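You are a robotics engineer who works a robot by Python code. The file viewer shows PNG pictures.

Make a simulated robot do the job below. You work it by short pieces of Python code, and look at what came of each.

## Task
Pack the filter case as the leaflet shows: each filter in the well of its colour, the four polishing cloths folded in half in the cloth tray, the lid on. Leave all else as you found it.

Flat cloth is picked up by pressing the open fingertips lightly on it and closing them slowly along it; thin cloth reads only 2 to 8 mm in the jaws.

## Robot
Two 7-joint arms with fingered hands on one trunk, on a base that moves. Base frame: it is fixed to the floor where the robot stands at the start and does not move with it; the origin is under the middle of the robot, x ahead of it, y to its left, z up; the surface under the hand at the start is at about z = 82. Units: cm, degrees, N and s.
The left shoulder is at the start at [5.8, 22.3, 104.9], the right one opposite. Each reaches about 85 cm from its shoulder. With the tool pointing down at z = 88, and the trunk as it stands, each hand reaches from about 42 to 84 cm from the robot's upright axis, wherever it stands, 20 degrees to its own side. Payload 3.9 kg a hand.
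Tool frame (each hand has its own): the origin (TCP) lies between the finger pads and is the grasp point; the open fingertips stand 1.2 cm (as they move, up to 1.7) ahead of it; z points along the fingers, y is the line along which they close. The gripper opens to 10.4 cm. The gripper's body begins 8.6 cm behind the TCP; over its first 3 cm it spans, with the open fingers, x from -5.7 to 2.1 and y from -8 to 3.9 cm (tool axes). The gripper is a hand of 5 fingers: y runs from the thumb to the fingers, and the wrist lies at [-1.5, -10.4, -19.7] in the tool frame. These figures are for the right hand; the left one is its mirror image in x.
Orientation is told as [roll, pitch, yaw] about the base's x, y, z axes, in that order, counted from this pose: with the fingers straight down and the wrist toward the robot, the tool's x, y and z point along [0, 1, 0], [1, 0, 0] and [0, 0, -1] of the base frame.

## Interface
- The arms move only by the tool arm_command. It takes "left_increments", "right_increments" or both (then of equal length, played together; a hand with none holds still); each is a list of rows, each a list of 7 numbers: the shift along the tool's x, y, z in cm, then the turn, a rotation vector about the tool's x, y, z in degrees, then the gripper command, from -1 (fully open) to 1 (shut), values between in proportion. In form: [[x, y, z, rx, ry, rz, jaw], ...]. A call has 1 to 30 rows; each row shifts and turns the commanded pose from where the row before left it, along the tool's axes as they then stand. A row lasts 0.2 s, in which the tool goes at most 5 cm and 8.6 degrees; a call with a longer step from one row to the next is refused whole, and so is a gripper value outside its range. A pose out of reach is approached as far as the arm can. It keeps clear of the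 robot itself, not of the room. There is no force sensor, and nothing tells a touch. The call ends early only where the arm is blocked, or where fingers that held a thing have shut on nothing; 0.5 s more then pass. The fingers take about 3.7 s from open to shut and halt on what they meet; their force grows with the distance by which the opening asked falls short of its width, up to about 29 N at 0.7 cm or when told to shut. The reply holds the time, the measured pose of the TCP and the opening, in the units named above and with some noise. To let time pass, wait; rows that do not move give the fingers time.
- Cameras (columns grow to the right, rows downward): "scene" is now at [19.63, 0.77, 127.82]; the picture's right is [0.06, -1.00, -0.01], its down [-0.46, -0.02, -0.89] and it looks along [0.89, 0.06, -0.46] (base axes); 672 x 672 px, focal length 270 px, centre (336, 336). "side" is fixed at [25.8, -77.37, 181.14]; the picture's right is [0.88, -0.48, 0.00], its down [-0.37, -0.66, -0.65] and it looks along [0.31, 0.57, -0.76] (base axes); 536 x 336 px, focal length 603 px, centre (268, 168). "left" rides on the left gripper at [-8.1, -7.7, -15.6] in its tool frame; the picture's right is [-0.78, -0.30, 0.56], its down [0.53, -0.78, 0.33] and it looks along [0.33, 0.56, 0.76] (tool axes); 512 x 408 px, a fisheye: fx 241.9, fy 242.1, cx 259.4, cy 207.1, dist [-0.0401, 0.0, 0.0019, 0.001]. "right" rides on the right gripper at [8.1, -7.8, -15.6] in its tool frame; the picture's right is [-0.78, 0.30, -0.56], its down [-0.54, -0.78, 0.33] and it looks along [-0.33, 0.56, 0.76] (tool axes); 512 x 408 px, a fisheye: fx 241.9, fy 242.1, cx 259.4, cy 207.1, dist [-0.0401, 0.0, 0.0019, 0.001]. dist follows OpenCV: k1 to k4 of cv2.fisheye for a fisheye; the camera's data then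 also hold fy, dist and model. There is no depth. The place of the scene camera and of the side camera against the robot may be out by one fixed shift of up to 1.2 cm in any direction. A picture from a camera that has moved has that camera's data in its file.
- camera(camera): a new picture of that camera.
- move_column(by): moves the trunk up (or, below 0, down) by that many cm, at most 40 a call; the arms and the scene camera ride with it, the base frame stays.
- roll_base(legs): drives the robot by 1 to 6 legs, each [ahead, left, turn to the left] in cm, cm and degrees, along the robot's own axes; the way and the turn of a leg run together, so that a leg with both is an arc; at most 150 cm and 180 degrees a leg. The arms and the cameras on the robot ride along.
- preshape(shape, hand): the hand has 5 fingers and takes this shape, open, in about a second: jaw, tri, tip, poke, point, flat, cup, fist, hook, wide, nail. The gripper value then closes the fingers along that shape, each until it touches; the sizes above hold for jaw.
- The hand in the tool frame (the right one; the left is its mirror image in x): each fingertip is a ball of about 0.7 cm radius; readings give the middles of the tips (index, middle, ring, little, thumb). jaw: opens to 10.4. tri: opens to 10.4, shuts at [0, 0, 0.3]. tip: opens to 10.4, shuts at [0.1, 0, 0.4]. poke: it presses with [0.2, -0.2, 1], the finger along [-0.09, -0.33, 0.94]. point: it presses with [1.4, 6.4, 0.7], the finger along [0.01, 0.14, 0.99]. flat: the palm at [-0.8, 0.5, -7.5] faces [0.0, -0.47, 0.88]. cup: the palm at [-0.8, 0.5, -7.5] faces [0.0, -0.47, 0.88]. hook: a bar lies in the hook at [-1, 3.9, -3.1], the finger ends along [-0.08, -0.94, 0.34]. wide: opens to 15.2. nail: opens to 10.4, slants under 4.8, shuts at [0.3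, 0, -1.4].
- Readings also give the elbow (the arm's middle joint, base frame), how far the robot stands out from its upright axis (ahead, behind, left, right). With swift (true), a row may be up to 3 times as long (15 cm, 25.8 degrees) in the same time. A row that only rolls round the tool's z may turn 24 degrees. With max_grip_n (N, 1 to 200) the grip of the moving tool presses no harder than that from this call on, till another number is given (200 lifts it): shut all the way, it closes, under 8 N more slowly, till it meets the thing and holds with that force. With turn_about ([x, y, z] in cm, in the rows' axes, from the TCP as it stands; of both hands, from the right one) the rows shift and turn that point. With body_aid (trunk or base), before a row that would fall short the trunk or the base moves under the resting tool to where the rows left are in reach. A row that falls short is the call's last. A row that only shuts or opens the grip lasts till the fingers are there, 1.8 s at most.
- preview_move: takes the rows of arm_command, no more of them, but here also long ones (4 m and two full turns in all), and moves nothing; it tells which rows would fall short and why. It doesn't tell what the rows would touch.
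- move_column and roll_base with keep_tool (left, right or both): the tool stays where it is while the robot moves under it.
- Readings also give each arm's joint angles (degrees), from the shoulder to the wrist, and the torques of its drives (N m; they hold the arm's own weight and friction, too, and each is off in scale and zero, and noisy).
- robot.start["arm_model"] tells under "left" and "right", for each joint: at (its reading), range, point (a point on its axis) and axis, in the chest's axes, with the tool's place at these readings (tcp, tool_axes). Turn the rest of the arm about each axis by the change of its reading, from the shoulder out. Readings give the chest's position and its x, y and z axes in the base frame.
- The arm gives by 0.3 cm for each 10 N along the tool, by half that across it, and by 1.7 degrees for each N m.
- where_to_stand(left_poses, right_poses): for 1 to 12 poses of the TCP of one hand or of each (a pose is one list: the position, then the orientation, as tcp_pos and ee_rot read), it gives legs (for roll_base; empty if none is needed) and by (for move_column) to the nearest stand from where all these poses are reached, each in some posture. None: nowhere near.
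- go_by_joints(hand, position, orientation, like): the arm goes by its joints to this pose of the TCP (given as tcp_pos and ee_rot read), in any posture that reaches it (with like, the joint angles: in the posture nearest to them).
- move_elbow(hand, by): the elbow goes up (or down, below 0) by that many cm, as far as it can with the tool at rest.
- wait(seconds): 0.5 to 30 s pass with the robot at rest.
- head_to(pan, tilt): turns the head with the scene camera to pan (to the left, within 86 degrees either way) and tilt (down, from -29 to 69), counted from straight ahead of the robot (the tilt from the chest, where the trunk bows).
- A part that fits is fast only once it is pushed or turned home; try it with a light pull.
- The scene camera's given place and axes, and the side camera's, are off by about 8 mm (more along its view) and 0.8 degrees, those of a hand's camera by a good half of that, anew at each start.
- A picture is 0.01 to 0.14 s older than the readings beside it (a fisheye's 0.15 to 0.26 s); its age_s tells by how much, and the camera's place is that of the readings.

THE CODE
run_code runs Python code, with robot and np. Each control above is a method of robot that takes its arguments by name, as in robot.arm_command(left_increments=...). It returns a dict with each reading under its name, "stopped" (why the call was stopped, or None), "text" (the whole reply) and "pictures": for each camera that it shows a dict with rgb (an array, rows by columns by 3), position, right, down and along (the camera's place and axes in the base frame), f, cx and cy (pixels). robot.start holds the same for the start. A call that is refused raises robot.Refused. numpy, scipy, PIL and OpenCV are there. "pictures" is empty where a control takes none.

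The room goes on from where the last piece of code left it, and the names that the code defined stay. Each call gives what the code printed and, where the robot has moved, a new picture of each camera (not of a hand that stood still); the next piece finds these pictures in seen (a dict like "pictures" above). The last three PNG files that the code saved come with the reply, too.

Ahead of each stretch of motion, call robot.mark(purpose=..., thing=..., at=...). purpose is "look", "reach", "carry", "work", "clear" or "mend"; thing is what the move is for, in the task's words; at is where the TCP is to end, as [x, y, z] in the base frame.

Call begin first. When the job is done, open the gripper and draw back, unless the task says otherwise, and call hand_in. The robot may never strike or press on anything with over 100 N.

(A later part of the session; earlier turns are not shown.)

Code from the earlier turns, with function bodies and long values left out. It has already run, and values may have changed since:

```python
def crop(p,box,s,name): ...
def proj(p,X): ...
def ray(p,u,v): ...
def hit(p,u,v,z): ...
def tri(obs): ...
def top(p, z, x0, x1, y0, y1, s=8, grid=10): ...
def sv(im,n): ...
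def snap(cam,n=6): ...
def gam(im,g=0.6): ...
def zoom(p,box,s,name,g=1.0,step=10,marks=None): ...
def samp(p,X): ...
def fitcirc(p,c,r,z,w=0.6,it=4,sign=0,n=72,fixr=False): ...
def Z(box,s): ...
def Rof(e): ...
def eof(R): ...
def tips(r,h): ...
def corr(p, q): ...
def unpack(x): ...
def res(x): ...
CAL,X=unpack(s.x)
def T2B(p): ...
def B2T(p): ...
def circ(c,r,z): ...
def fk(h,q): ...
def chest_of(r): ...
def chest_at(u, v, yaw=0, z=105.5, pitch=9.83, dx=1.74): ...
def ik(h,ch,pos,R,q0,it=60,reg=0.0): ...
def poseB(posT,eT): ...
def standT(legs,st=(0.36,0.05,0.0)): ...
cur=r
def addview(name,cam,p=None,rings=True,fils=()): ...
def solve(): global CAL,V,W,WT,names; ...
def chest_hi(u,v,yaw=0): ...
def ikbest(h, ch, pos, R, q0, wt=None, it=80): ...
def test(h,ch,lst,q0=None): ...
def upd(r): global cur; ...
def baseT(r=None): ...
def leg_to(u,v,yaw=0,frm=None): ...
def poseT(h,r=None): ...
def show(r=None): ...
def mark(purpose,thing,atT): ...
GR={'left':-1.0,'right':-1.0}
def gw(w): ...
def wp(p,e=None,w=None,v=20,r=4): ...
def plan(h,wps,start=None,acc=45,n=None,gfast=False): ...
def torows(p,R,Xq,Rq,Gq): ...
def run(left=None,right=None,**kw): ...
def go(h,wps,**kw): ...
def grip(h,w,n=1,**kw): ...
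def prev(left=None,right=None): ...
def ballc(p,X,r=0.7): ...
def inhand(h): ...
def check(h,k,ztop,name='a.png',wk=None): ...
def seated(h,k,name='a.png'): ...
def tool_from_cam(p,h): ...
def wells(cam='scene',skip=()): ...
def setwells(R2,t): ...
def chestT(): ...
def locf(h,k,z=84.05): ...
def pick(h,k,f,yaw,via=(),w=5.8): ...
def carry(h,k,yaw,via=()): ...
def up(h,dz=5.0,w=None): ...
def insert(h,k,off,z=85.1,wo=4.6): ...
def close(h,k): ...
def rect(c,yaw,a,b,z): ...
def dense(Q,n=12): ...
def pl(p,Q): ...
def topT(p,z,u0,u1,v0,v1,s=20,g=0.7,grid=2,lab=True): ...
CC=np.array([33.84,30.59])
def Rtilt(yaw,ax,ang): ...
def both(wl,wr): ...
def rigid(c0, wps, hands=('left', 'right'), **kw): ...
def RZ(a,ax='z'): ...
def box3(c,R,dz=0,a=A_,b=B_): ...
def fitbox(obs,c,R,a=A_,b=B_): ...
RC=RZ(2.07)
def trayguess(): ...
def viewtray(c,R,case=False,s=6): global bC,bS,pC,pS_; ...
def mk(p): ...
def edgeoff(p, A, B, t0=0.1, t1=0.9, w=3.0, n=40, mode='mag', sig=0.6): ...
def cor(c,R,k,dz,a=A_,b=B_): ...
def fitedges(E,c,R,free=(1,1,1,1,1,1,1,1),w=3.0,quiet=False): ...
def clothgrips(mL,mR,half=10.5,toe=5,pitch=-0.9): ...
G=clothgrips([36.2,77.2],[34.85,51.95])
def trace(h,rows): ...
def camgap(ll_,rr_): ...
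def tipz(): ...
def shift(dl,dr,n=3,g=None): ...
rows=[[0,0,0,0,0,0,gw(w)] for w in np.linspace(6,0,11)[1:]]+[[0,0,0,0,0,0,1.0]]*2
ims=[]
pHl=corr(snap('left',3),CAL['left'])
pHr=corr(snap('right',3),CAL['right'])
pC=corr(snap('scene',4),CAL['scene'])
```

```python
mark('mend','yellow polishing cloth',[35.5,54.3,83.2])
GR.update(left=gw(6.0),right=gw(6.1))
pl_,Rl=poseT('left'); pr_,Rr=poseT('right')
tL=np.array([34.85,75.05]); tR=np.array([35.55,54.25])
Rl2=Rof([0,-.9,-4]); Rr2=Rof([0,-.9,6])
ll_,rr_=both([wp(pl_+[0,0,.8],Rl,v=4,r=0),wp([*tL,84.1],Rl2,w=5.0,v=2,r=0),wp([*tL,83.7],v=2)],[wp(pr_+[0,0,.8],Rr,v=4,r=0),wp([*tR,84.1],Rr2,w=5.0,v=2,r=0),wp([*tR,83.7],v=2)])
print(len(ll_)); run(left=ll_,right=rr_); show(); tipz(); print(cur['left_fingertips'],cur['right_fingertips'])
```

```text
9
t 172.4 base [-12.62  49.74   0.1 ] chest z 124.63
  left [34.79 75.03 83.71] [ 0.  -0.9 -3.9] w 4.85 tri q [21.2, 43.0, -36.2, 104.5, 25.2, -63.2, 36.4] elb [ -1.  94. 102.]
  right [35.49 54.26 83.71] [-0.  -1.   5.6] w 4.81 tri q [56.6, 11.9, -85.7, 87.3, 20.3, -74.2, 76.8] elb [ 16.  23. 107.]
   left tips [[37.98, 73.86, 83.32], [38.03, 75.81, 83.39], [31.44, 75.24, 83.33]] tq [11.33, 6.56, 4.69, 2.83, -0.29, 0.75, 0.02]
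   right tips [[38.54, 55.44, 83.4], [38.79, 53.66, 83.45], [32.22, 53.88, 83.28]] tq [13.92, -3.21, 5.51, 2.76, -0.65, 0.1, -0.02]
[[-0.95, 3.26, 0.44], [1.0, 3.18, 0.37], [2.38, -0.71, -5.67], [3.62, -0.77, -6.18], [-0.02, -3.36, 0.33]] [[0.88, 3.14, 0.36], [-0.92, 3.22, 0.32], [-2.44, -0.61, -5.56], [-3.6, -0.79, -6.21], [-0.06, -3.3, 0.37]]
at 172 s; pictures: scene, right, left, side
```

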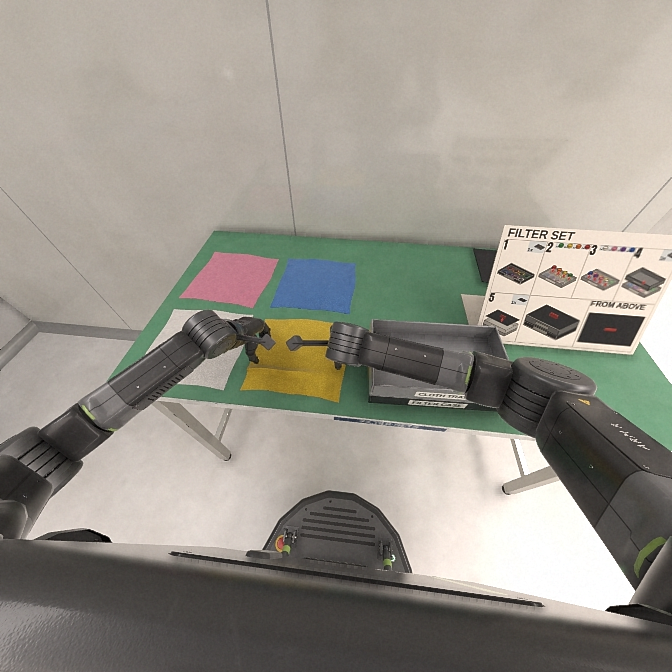

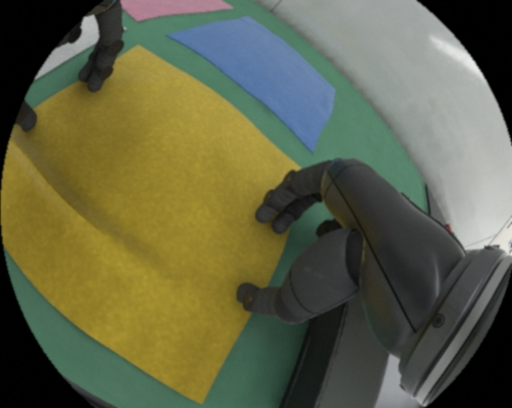

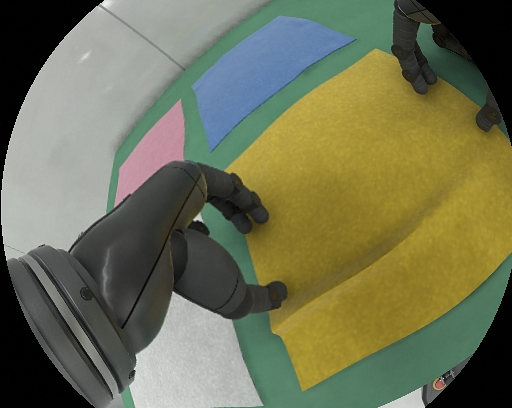

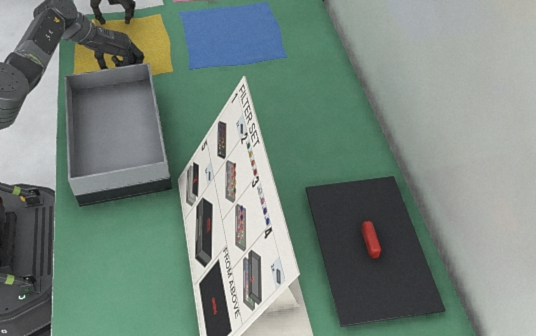

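```python
mark('work','yellow polishing cloth',[35.5,54.3,83.2])
pl_,Rl=poseT('left'); pr_,Rr=poseT('right')
ll_=plan('left',[wp(pl_+[.05,0,-.57],Rl,v=2)],n=3); rr_=plan('right',[wp(pr_+[.05,0,-.58],Rof([0,-.2,5.6]),v=2)],n=3)
run(left=ll_,right=rr_); show(); tipz()
rows=[[0,0,0,0,0,0,1.0]]*2
run(left=rows,right=rows); show(); tipz()
def handviews(name='a.png'):
    ims=[]
    for h in ['left','right']:
        p=corr(snap(h,3),CAL[h]); ims.append(zoom(p,(100,20,512,408) if h=='left' else (0,20,412,408),1.9,None,0.7))
    sv(np.hstack(ims),name)
handviews()
```

```text
t 173.2 base [-12.62  49.74   0.1 ] chest z 124.64
  left [34.85 75.06 83.29] [ 0.  -1.  -3.9] w 4.85 tri q [21.1, 42.8, -36.3, 103.7, 25.0, -62.5, 36.2] elb [ -1.  94. 102.]
  right [35.58 54.28 83.3 ] [ 0.5 -0.4  6. ] w 4.82 tri q [56.3, 12.0, -85.5, 86.3, 21.0, -72.8, 76.0] elb [ 16.  23. 107.]
   left tips [[38.05, 73.89, 82.91], [38.1, 75.84, 82.98], [31.51, 75.27, 82.9]] tq [10.66, 5.7, 4.04, 2.13, -0.19, 0.56, 0.06]
   right tips [[38.61, 55.49, 82.97], [38.88, 53.7, 82.99], [32.31, 53.88, 82.91]] tq [12.94, -2.87, 4.56, 2.28, -0.26, 0.11, -0.09]
t 176.6 base [-12.62  49.74   0.1 ] chest z 124.63
  left [34.81 75.06 83.18] [ 0.  -1.  -3.9] w 0.0 tri q [21.0, 42.7, -36.3, 103.7, 24.8, -62.4, 36.2] elb [ -1.  94. 102.]
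  right [35.56 54.3  83.24] [ 0.5 -0.3  6. ] w 0.0 tri q [56.3, 11.9, -85.5, 86.3, 20.9, -72.8, 76.0] elb [ 16.  23. 107.]
   left tips [[34.65, 74.18, 82.92], [34.24, 76.06, 83.05], [33.27, 74.77, 82.98]] tq [11.16, 6.24, 4.9, 3.16, -0.27, 0.75, 0.09]
   right tips [[35.27, 55.18, 83.0], [35.02, 53.3, 83.25], [34.26, 54.37, 83.02]] tq [12.93, -2.04, 4.42, 2.71, -0.24, 0.12, -0.12]
at 177 s; pictures: scene, right, left, side, a.png
```

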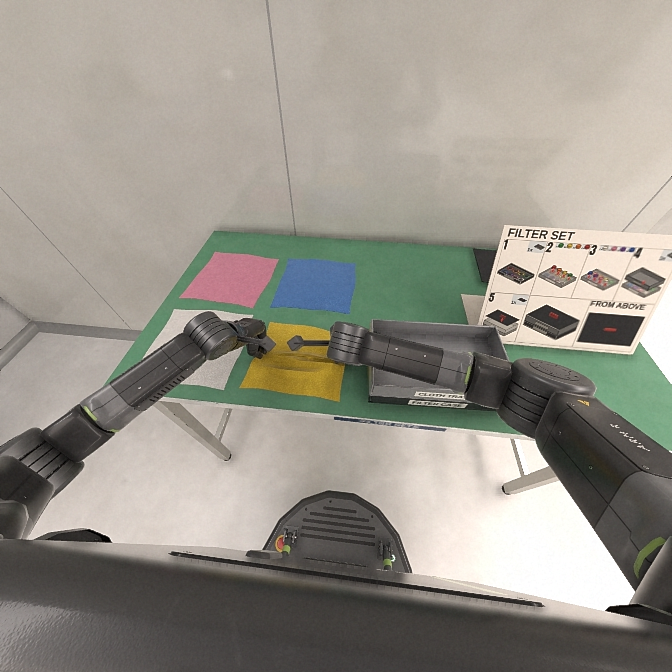

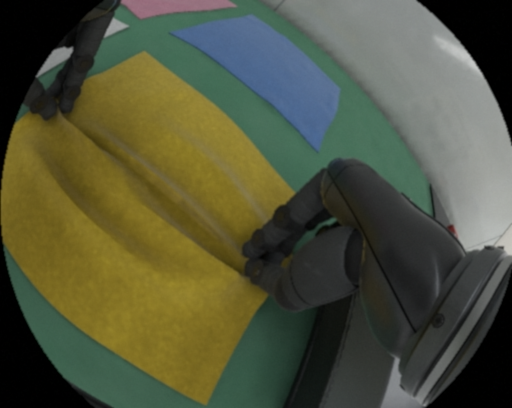

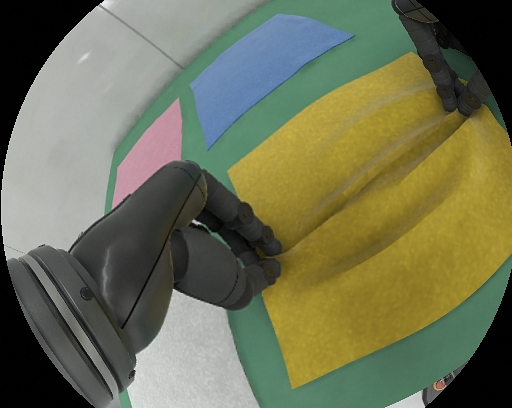

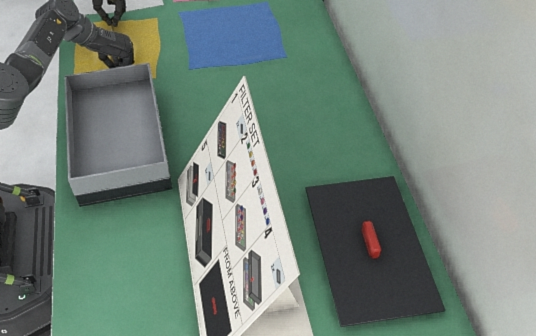

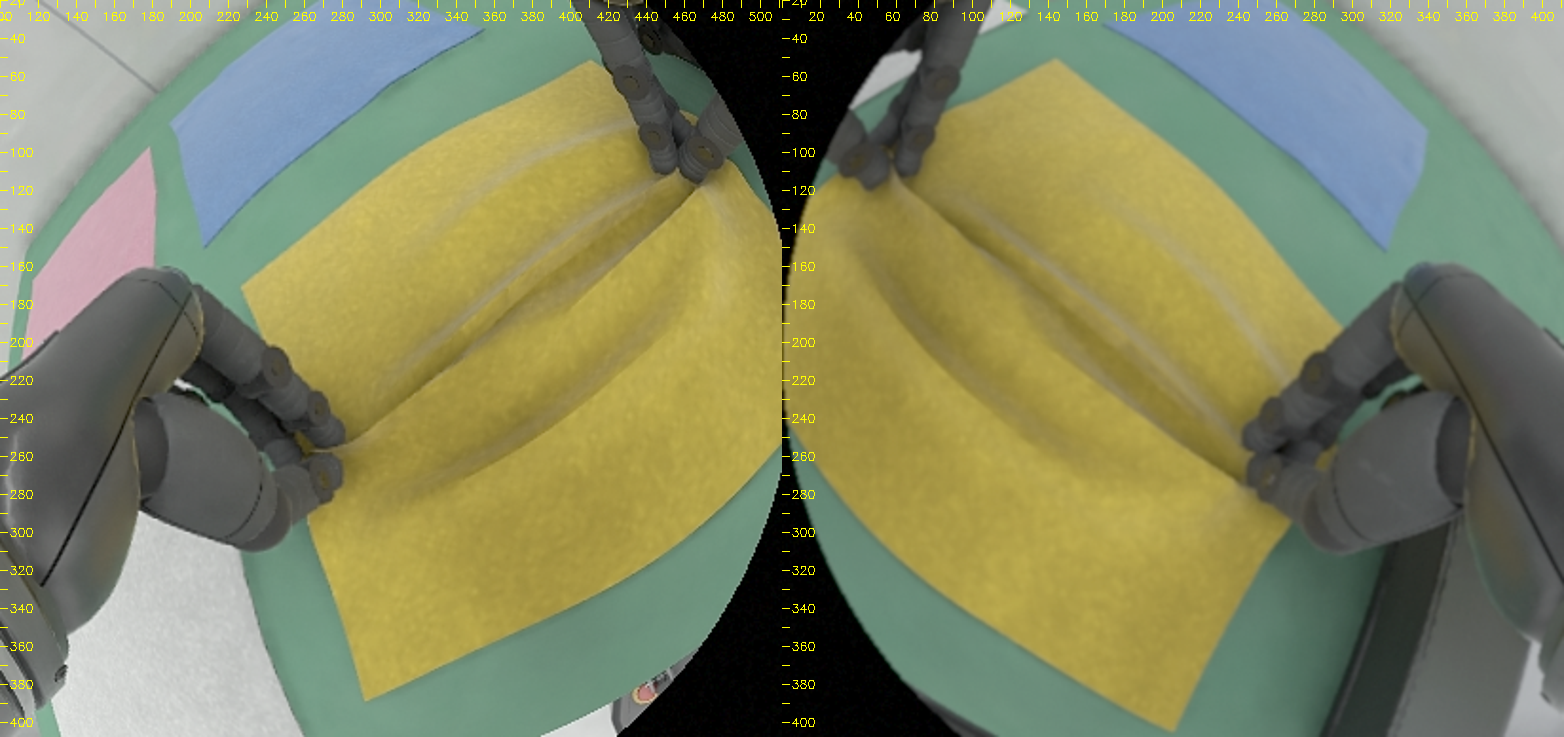

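```python
pHl=corr(snap('left',3),CAL['left']); pHr=corr(snap('right',3),CAL['right'])
sv(np.hstack([topT(pHl,82.15,19,53,48,82,s=20,g=.9,grid=2),topT(pHr,82.15,19,53,48,82,s=20,g=.9,grid=2)]),'b.png')
mark('carry','yellow polishing cloth',[31,20.3,88.5])
pl_,Rl=poseT('left'); pr_,Rr=poseT('right')
ll_,rr_=both([wp(pl_+[0,0,3],w=0,v=5,r=0),wp(pl_+[0,0,14],v=10)],[wp(pr_+[0,0,3],w=0,v=5,r=0),wp(pr_+[0,0,14],v=10)])
run(left=ll_,right=rr_); show(); print(cur['left_fingertips'],cur['right_fingertips'])
handviews()
pS_=corr(snap('side',4),CAL['side']); zoom(pS_,(40,0,200,100),6,'c.png',0.8);
```

```text
t 179.1 base [-12.62  49.74   0.1 ] chest z 124.63
  left [34.85 75.03 97.22] [ 0.  -1.  -3.9] w 0.0 tri q [33.0, 46.4, -30.9, 116.1, 37.1, -82.7, 36.3] elb [  2.  95. 106.]
  right [35.54 54.35 97.11] [ 0.4 -0.3  6. ] w 0.0 tri q [67.7, 13.2, -77.8, 98.3, 33.2, -88.3, 72.9] elb [ 19.  22. 113.]
[[-1.04, -0.11, 0.33], [0.96, -0.69, 0.13], [2.48, -0.58, -6.54], [3.72, -0.62, -7.03], [-0.33, -1.43, 0.17]] [[0.97, -0.19, 0.26], [-0.97, -0.85, 0.0], [-2.5, -0.4, -6.56], [-3.64, -0.45, -7.09], [0.28, -1.21, 0.2]]
at 181 s; pictures: scene, right, left, side, b.png, a.png, c.png
```

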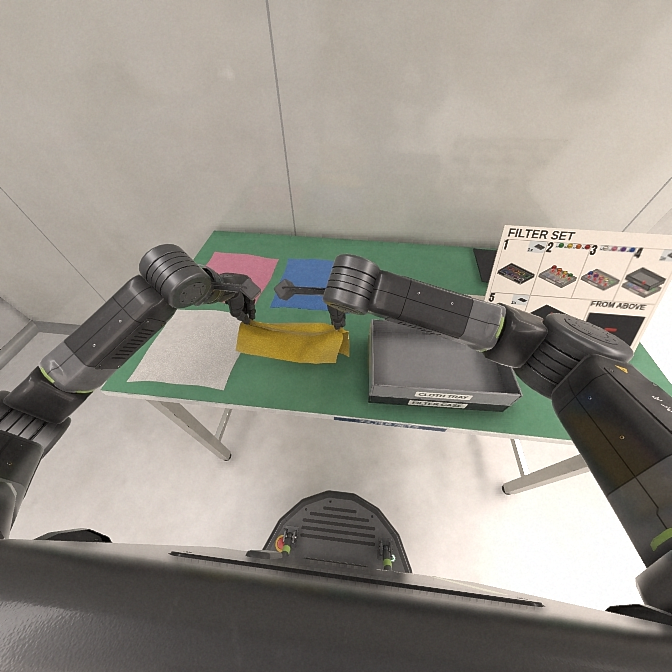

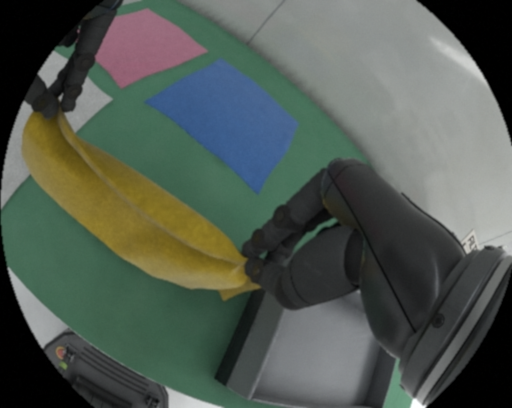

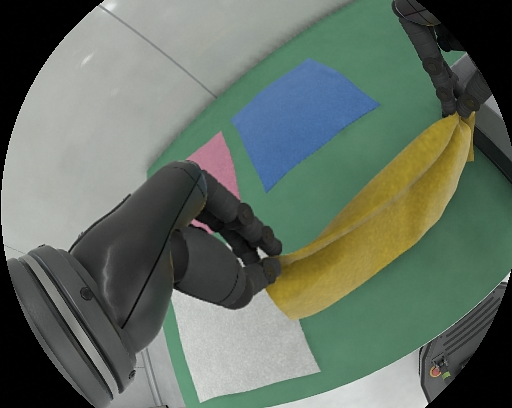

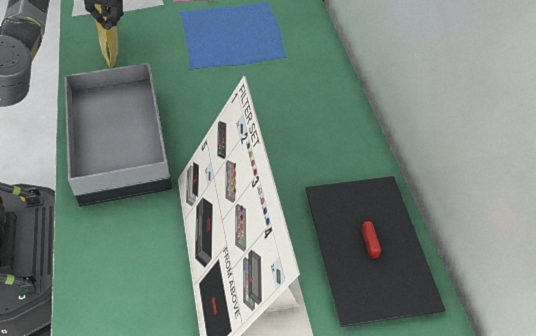

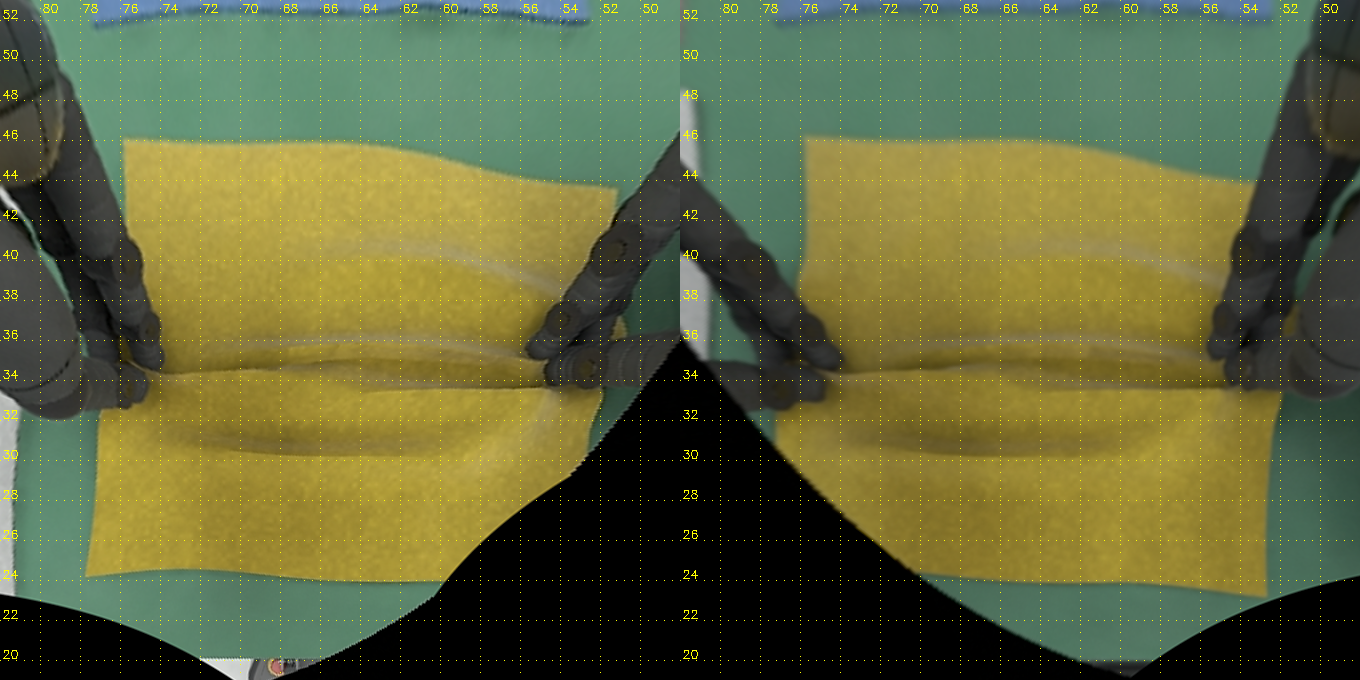

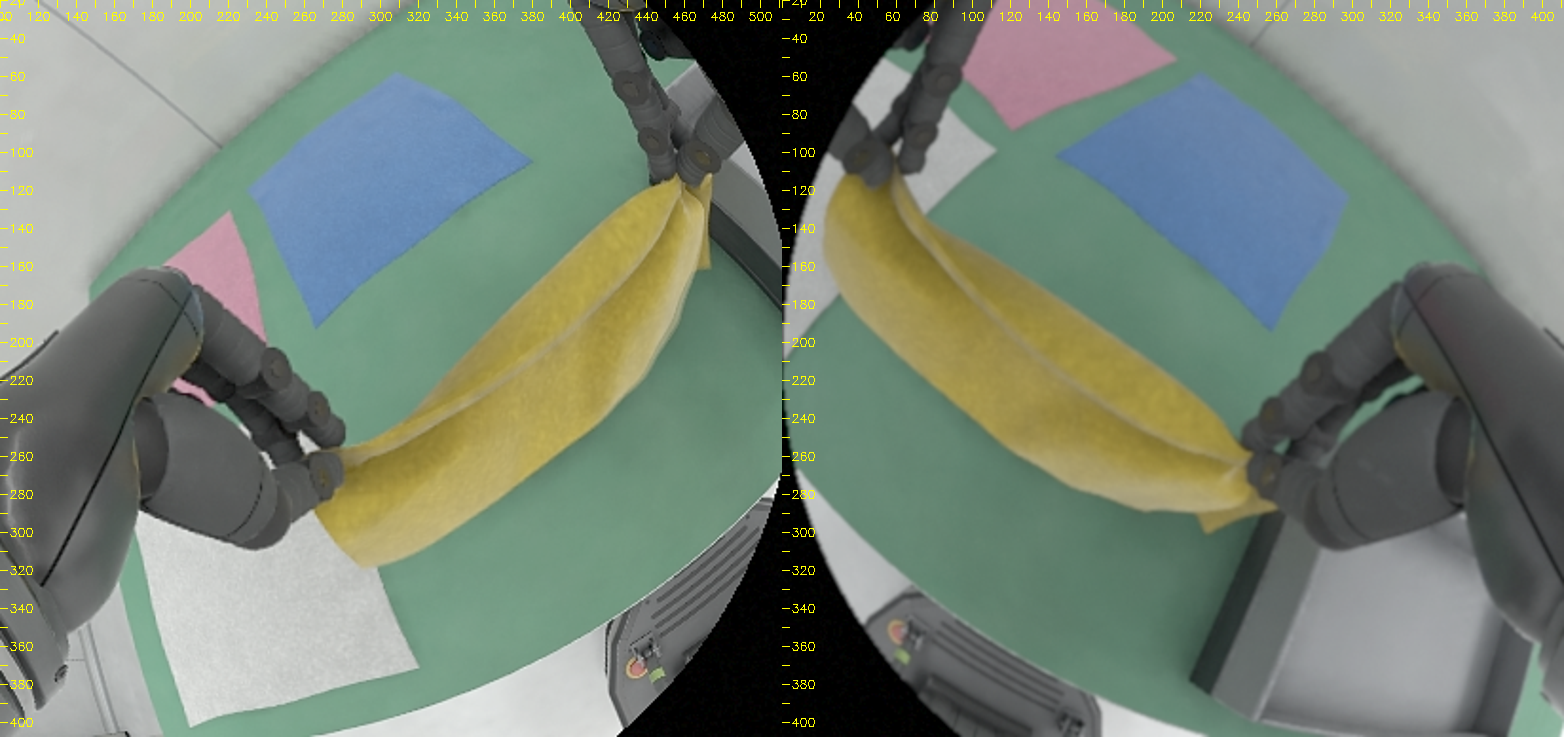

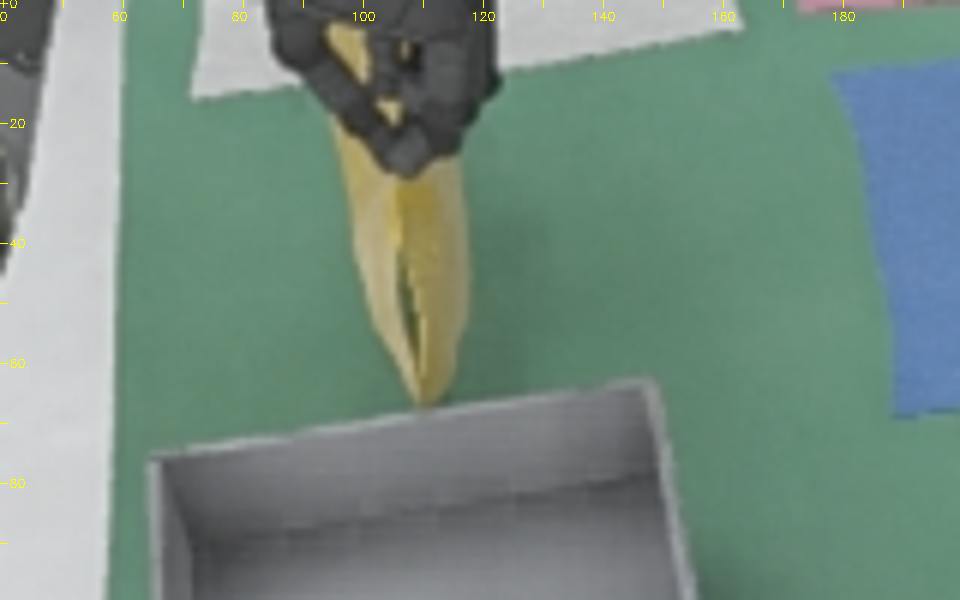

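```python
def mid(): return (poseT('left')[0]+poseT('right')[0])/2
def lineyaw():
    d=poseT('left')[0]-poseT('right')[0]; return -np.degrees(np.arctan2(d[0],d[1]))
def inT(du,z,dv=0): return np.r_[CC,0]+RC@[du,dv,0]+[0,0,z]     # place in the tray's own axes
c=mid(); Rz=RZ(2.07-lineyaw())
m=rigid(c,[wp(c+[1.5,-2,6],np.eye(3),v=14,r=3),wp(inT(12.5,103,1.0),Rz,v=16,r=2),wp(inT(12.5,99.5,.3),v=8,r=1.5),wp(inT(3.5,95.5),v=8)])
print(len(m['left'])); prev(**m); run(**m); show()
handviews()
def trayviews(nb='b.png',nc='c.png'):
    global pS_,pC
    pS_=corr(snap('side',4),CAL['side']); zoom(pS_,(40,30,200,215),5.5,nb,0.8)
    pC=corr(snap('scene',4),CAL['scene']); uv=proj(pC,T2B(inT(0,89))).astype(int); zoom(pC,(uv[0]-105,uv[1]-75,uv[0]+105,uv[1]+65),5.5,nc,0.8)
trayviews()
```

```text
22
every row is in reach
left fingertips at the last pose, as now bent (base frame): [[47.0, 27.4, 95.1], [47.1, 29.5, 95.3], [47.7, 30.9, 101.9], [48.0, 32.0, 102.4], [46.0, 28.6, 95.2]]
right fingertips at the last pose, as now bent (base frame): [[42.0, 9.2, 95.4], [41.0, 7.5, 95.5], [41.1, 5.9, 102.0], [40.7, 4.8, 102.6], [40.8, 8.7, 95.3]]
t 186.4 base [-12.62  49.74   0.1 ] chest z 124.55
  left [36.87 41.03 95.49] [ 0.2 -1.2 -3.9] w 0.0 tri q [61.6, 2.7, -72.5, 87.7, 23.5, -89.9, 68.7] elb [ 17.  72. 109.]
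  right [37.64 20.36 95.53] [ 0.1 -0.3  6.1] w 0.0 tri q [58.0, 62.7, -66.2, 106.9, 50.8, -59.4, 42.2] elb [  3.  -1. 116.]
at 186 s; pictures: scene, right, left, side, a.png, b.png, c.png
```

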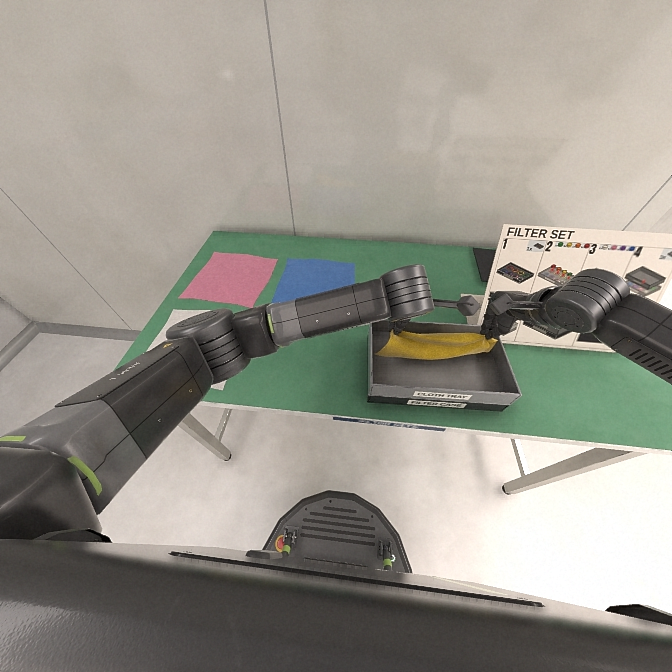

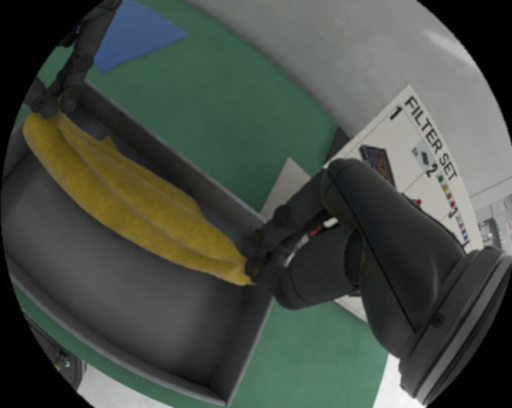

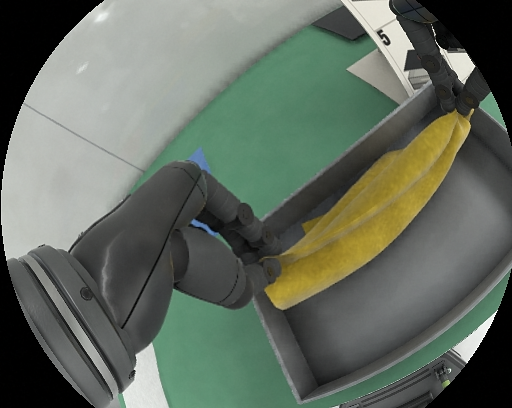

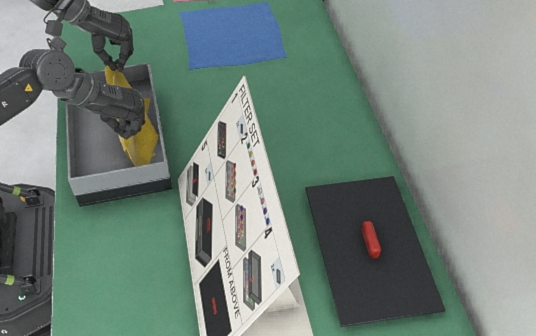

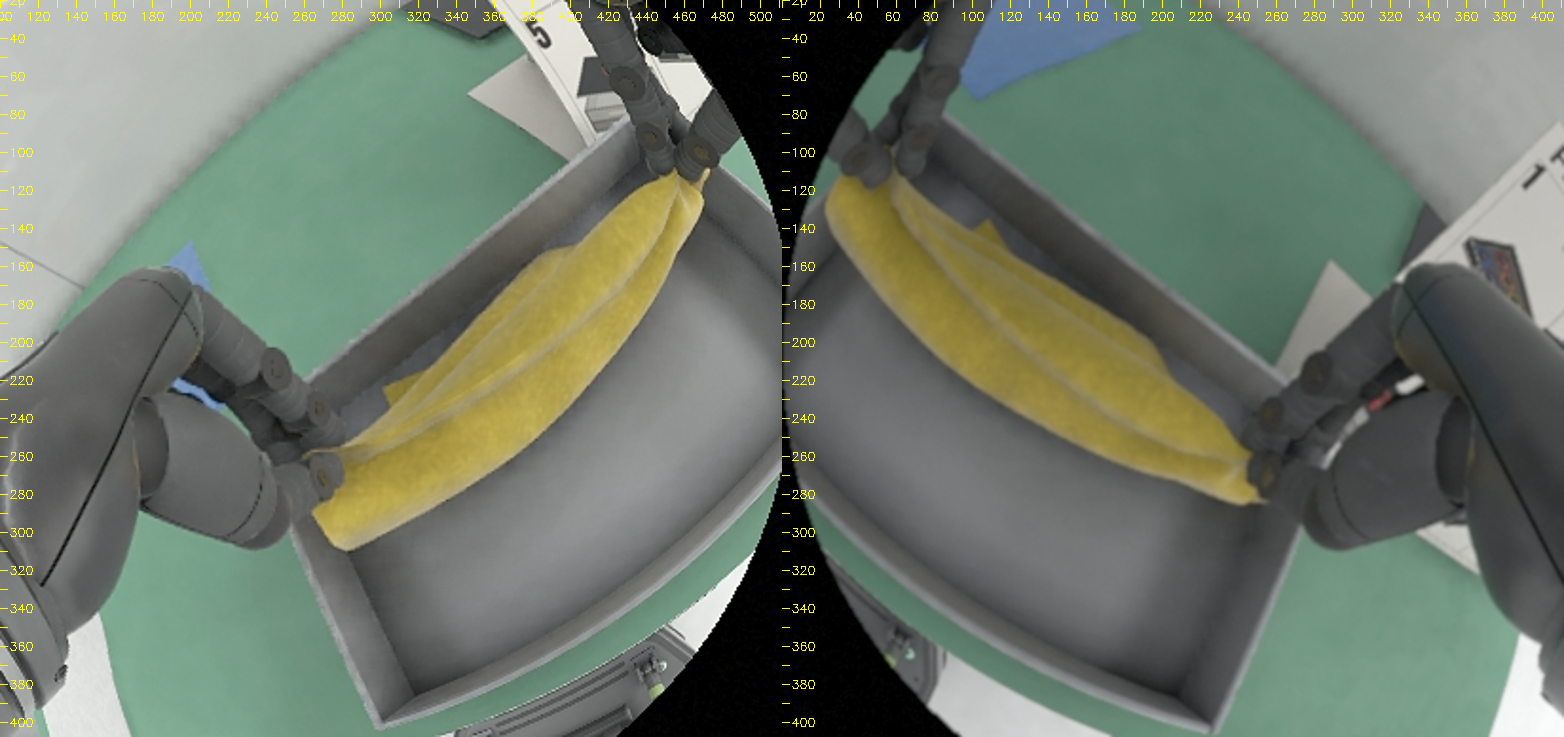

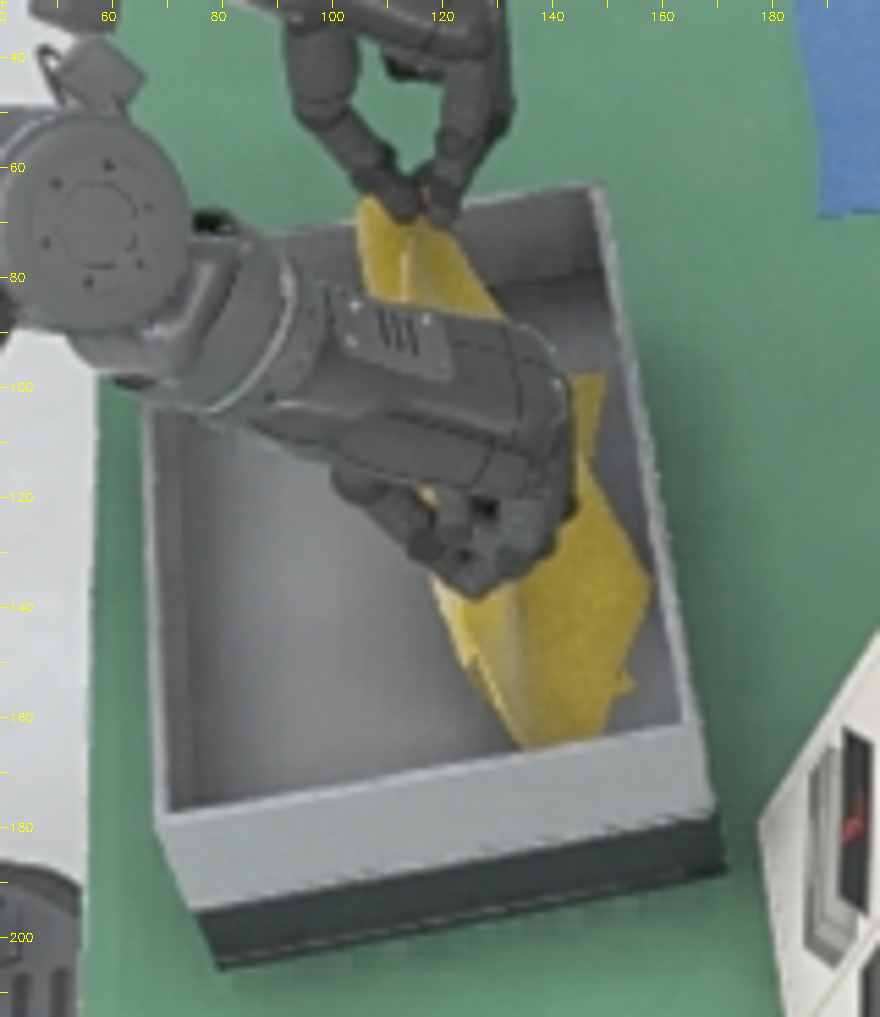

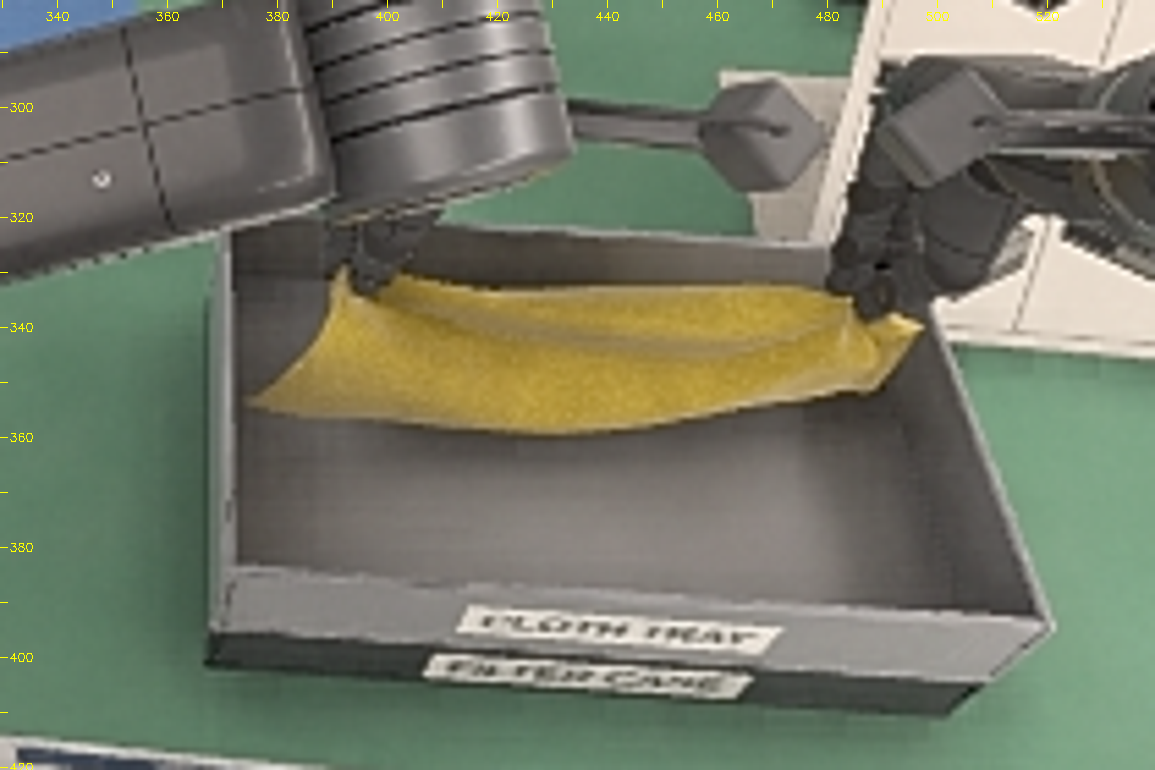

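```python
c=mid()
m=rigid(c,[wp(inT(-2.0,91.5),np.eye(3),v=7,r=2),wp(inT(-4.4,88.5),v=5)])
prev(**m); run(**m); show(); print(cur['left_fingertips'],cur['right_fingertips'])
handviews(); trayviews()
```

```text
every row is in reach
left fingertips at the last pose, as now bent (base frame): [[39.4, 29.5, 88.1], [39.6, 31.6, 88.3], [40.1, 32.9, 94.9], [40.5, 34.1, 95.4], [38.4, 30.6, 88.2]]
right fingertips at the last pose, as now bent (base frame): [[34.4, 11.3, 88.2], [33.5, 9.6, 88.5], [33.5, 8.0, 95.0], [33.2, 6.9, 95.6], [33.3, 10.8, 88.3]]
t 189.0 base [-12.62  49.74   0.1 ] chest z 124.59
  left [29.03 40.82 88.46] [ 0.2 -1.3 -3.9] w 0.0 tri q [52.1, 4.8, -80.6, 97.1, 14.7, -92.0, 78.2] elb [ 14.  73. 105.]
  right [29.79 20.16 88.56] [ 0.1 -0.3  6.1] w 0.0 tri q [44.4, 70.2, -68.8, 117.5, 35.6, -51.5, 55.2] elb [ -2.  -3. 116.]
[[-1.04, -0.11, 0.33], [0.96, -0.69, 0.13], [2.48, -0.58, -6.54], [3.72, -0.62, -7.03], [-0.33, -1.43, 0.17]] [[0.97, -0.19, 0.26], [-0.97, -0.85, 0.0], [-2.5, -0.4, -6.56], [-3.64, -0.45, -7.09], [0.28, -1.21, 0.2]]
at 189 s; pictures: scene, right, left, side, a.png, b.png, c.png
```

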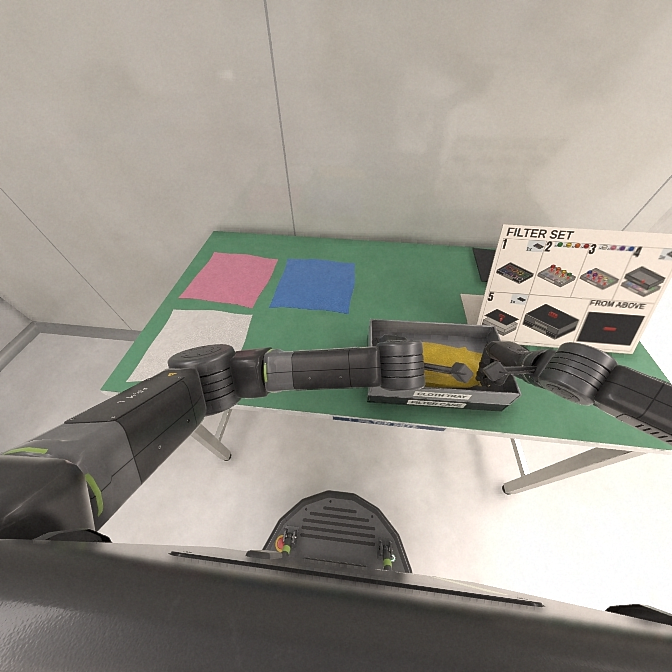

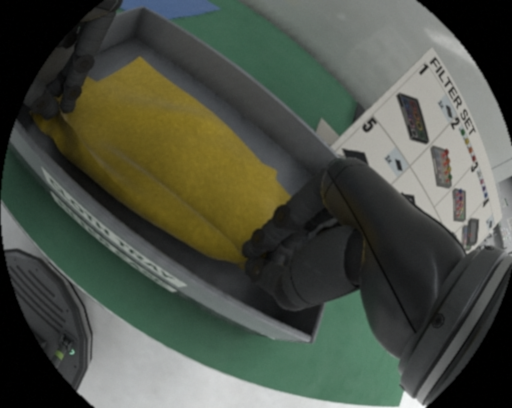

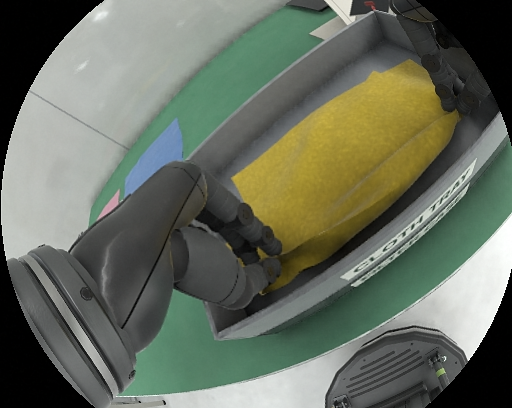

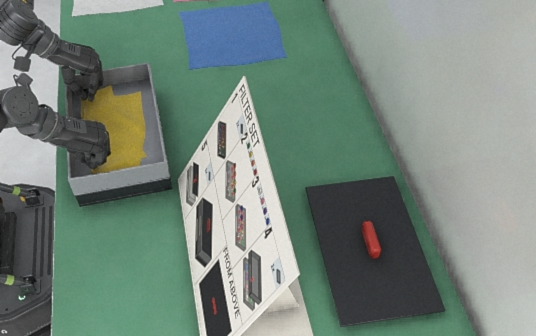

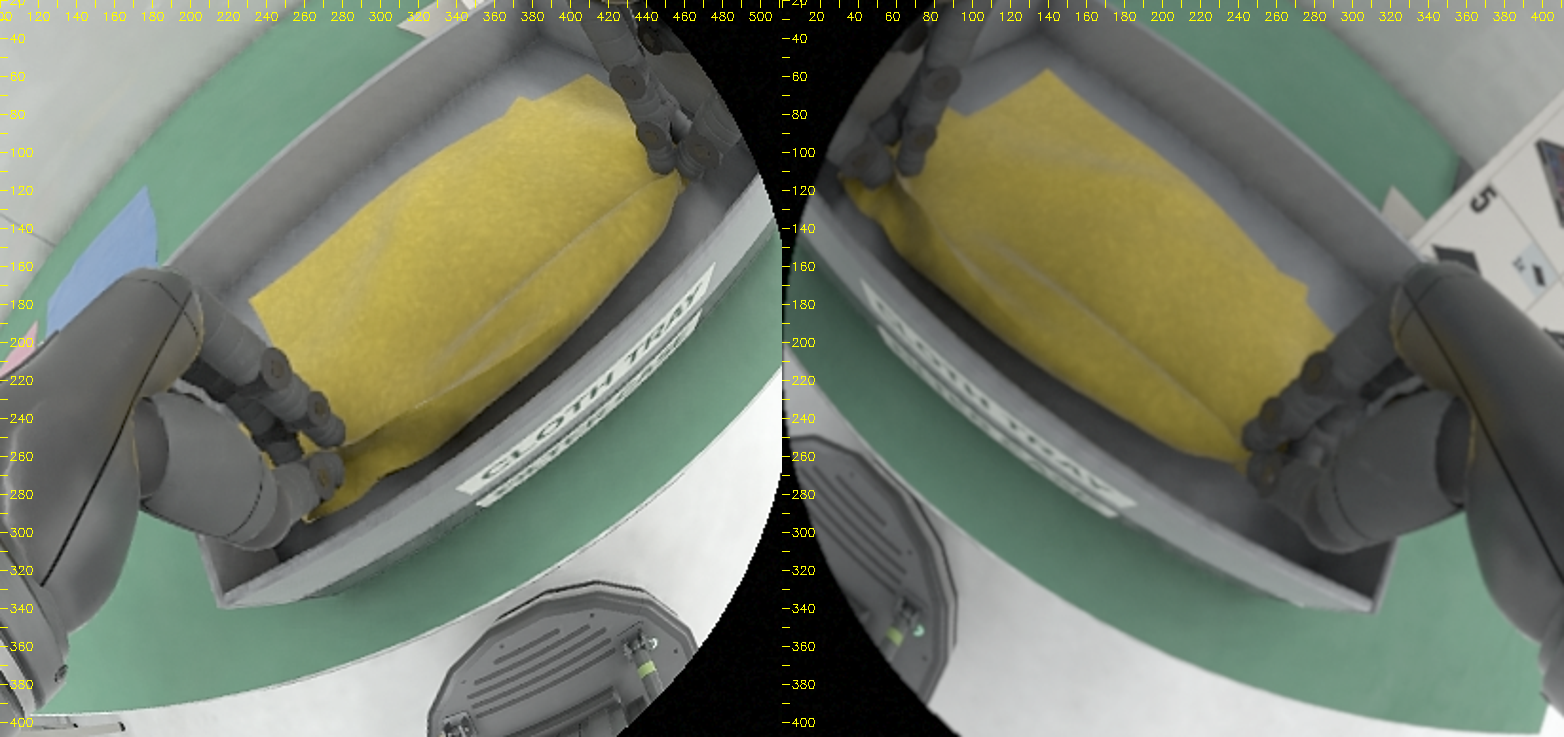

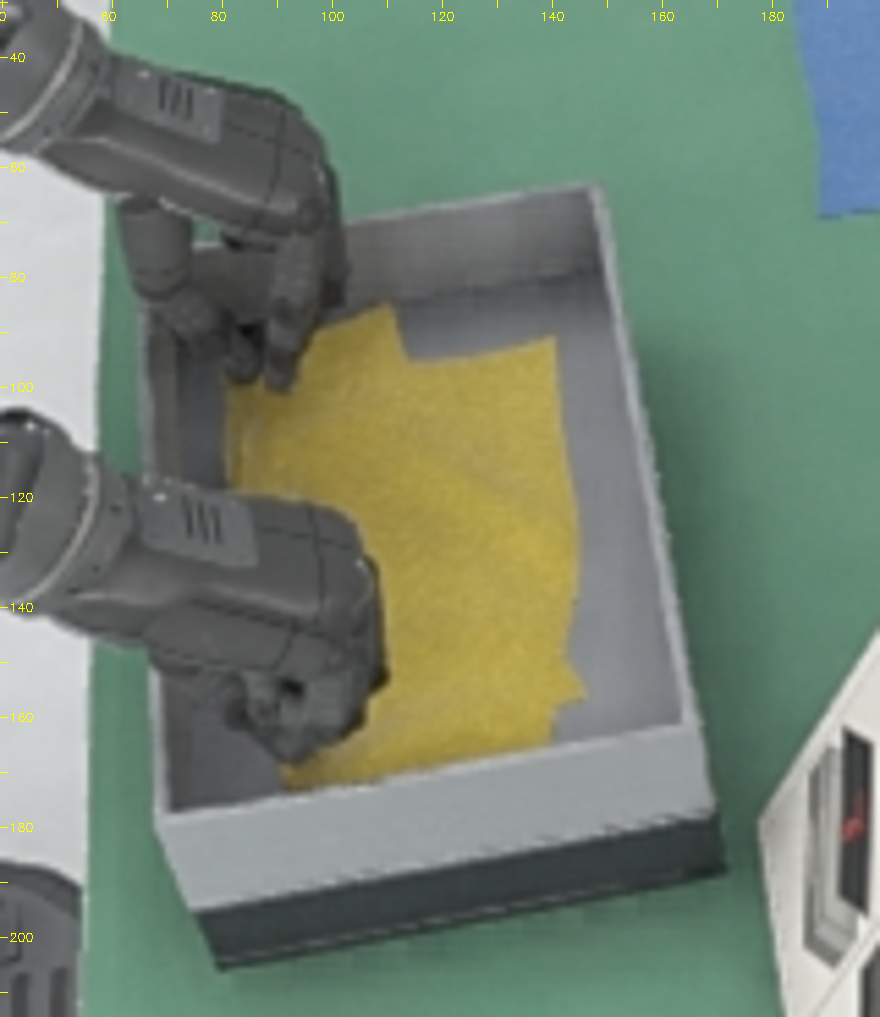

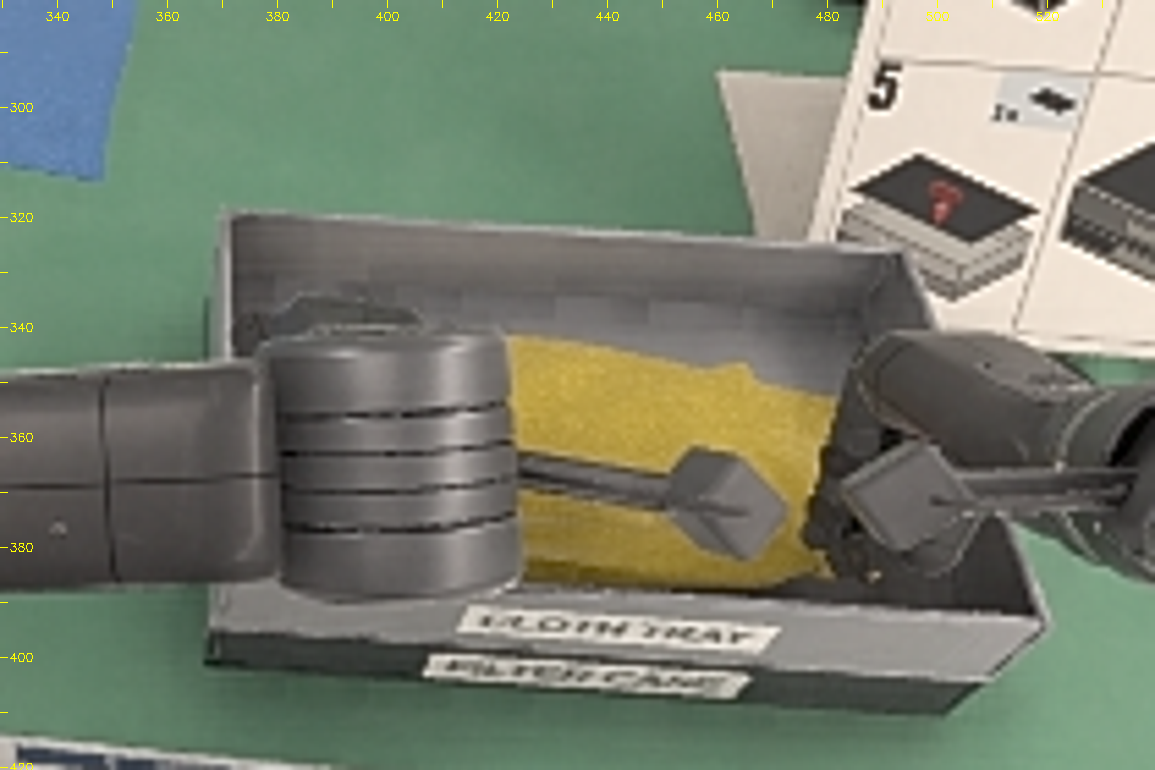

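```python
for nm,px in [('upL',(140.5,91)),('lowL',(110,85)),('lowR',(146,156.3))]: print(nm,B2T(hit(pS_,*px,86.25)).round(1))
def two(wps_c,spread=0.0,t_sp=(0,1)):
    # both hands follow a path of their midpoint, and move apart by 'spread' in all
    m=rigid(mid(),wps_c); n=len(m['left']); d=poseT('left')[0]-poseT('right')[0]; d/=np.linalg.norm(d)
    s=np.clip((np.arange(1,n+1)/n-t_sp[0])/(t_sp[1]-t_sp[0]),0,1)
    for h,sg in (('left',1),('right',-1)):
        tr=trace(h,m[h]); m[h]=torows(*poseT(h),[p+sg*d*spread/2*k for (p,R),k in zip(tr,s)],[R for p,R in tr],[GR[h]]*n)
    return m
mark('mend','yellow polishing cloth',inT(6,101,-10.7))
m=two([wp(inT(-1,95),np.eye(3),v=8,r=3),wp(inT(6,101),v=8)],spread=0.9,t_sp=(.3,.9))
run(**m); show(); print(cur['left_fingertips'],cur['right_fingertips']); tipz()
handviews(); trayviews()
```

```text
upL [39.9 42.2 86.2]
lowL [33.1 45.8 86.2]
lowR [39.7 21.6 86.2]
t 191.8 base [-12.62  49.74   0.1 ] chest z 124.66
  left [ 39.54  41.49 100.94] [ 0.1 -1.2 -3.9] w 0.0 tri q [67.4, 1.8, -68.3, 84.6, 28.4, -91.7, 64.3] elb [ 19.  71. 113.]
  right [ 40.31  20.06 101.12] [ 0.2 -0.3  6. ] w 0.0 tri q [63.3, 59.7, -61.3, 102.6, 57.1, -66.4, 36.0] elb [  5.   0. 117.]
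[[-1.04, -0.11, 0.33], [0.96, -0.69, 0.13], [2.48, -0.58, -6.54], [3.72, -0.62, -7.03], [-0.33, -1.43, 0.17]] [[0.96, -0.06, 0.3], [-1.1, -0.97, -0.08], [-2.5, -0.4, -6.56], [-3.64, -0.45, -7.09], [0.18, -1.07, 0.1]]
   left tips [[39.37, 40.46, 100.61], [38.92, 42.49, 100.8], [38.1, 41.26, 100.74]] tq [17.43, -0.45, 5.39, 0.99, -0.76, 0.0, -0.09]
   right tips [[40.15, 21.01, 100.82], [39.46, 18.86, 101.19], [39.23, 20.12, 101.02]] tq [12.59, 5.14, 7.07, 0.68, -0.84, 0.33, -0.12]
at 193 s; pictures: scene, right, left, side, a.png, b.png, c.png
```

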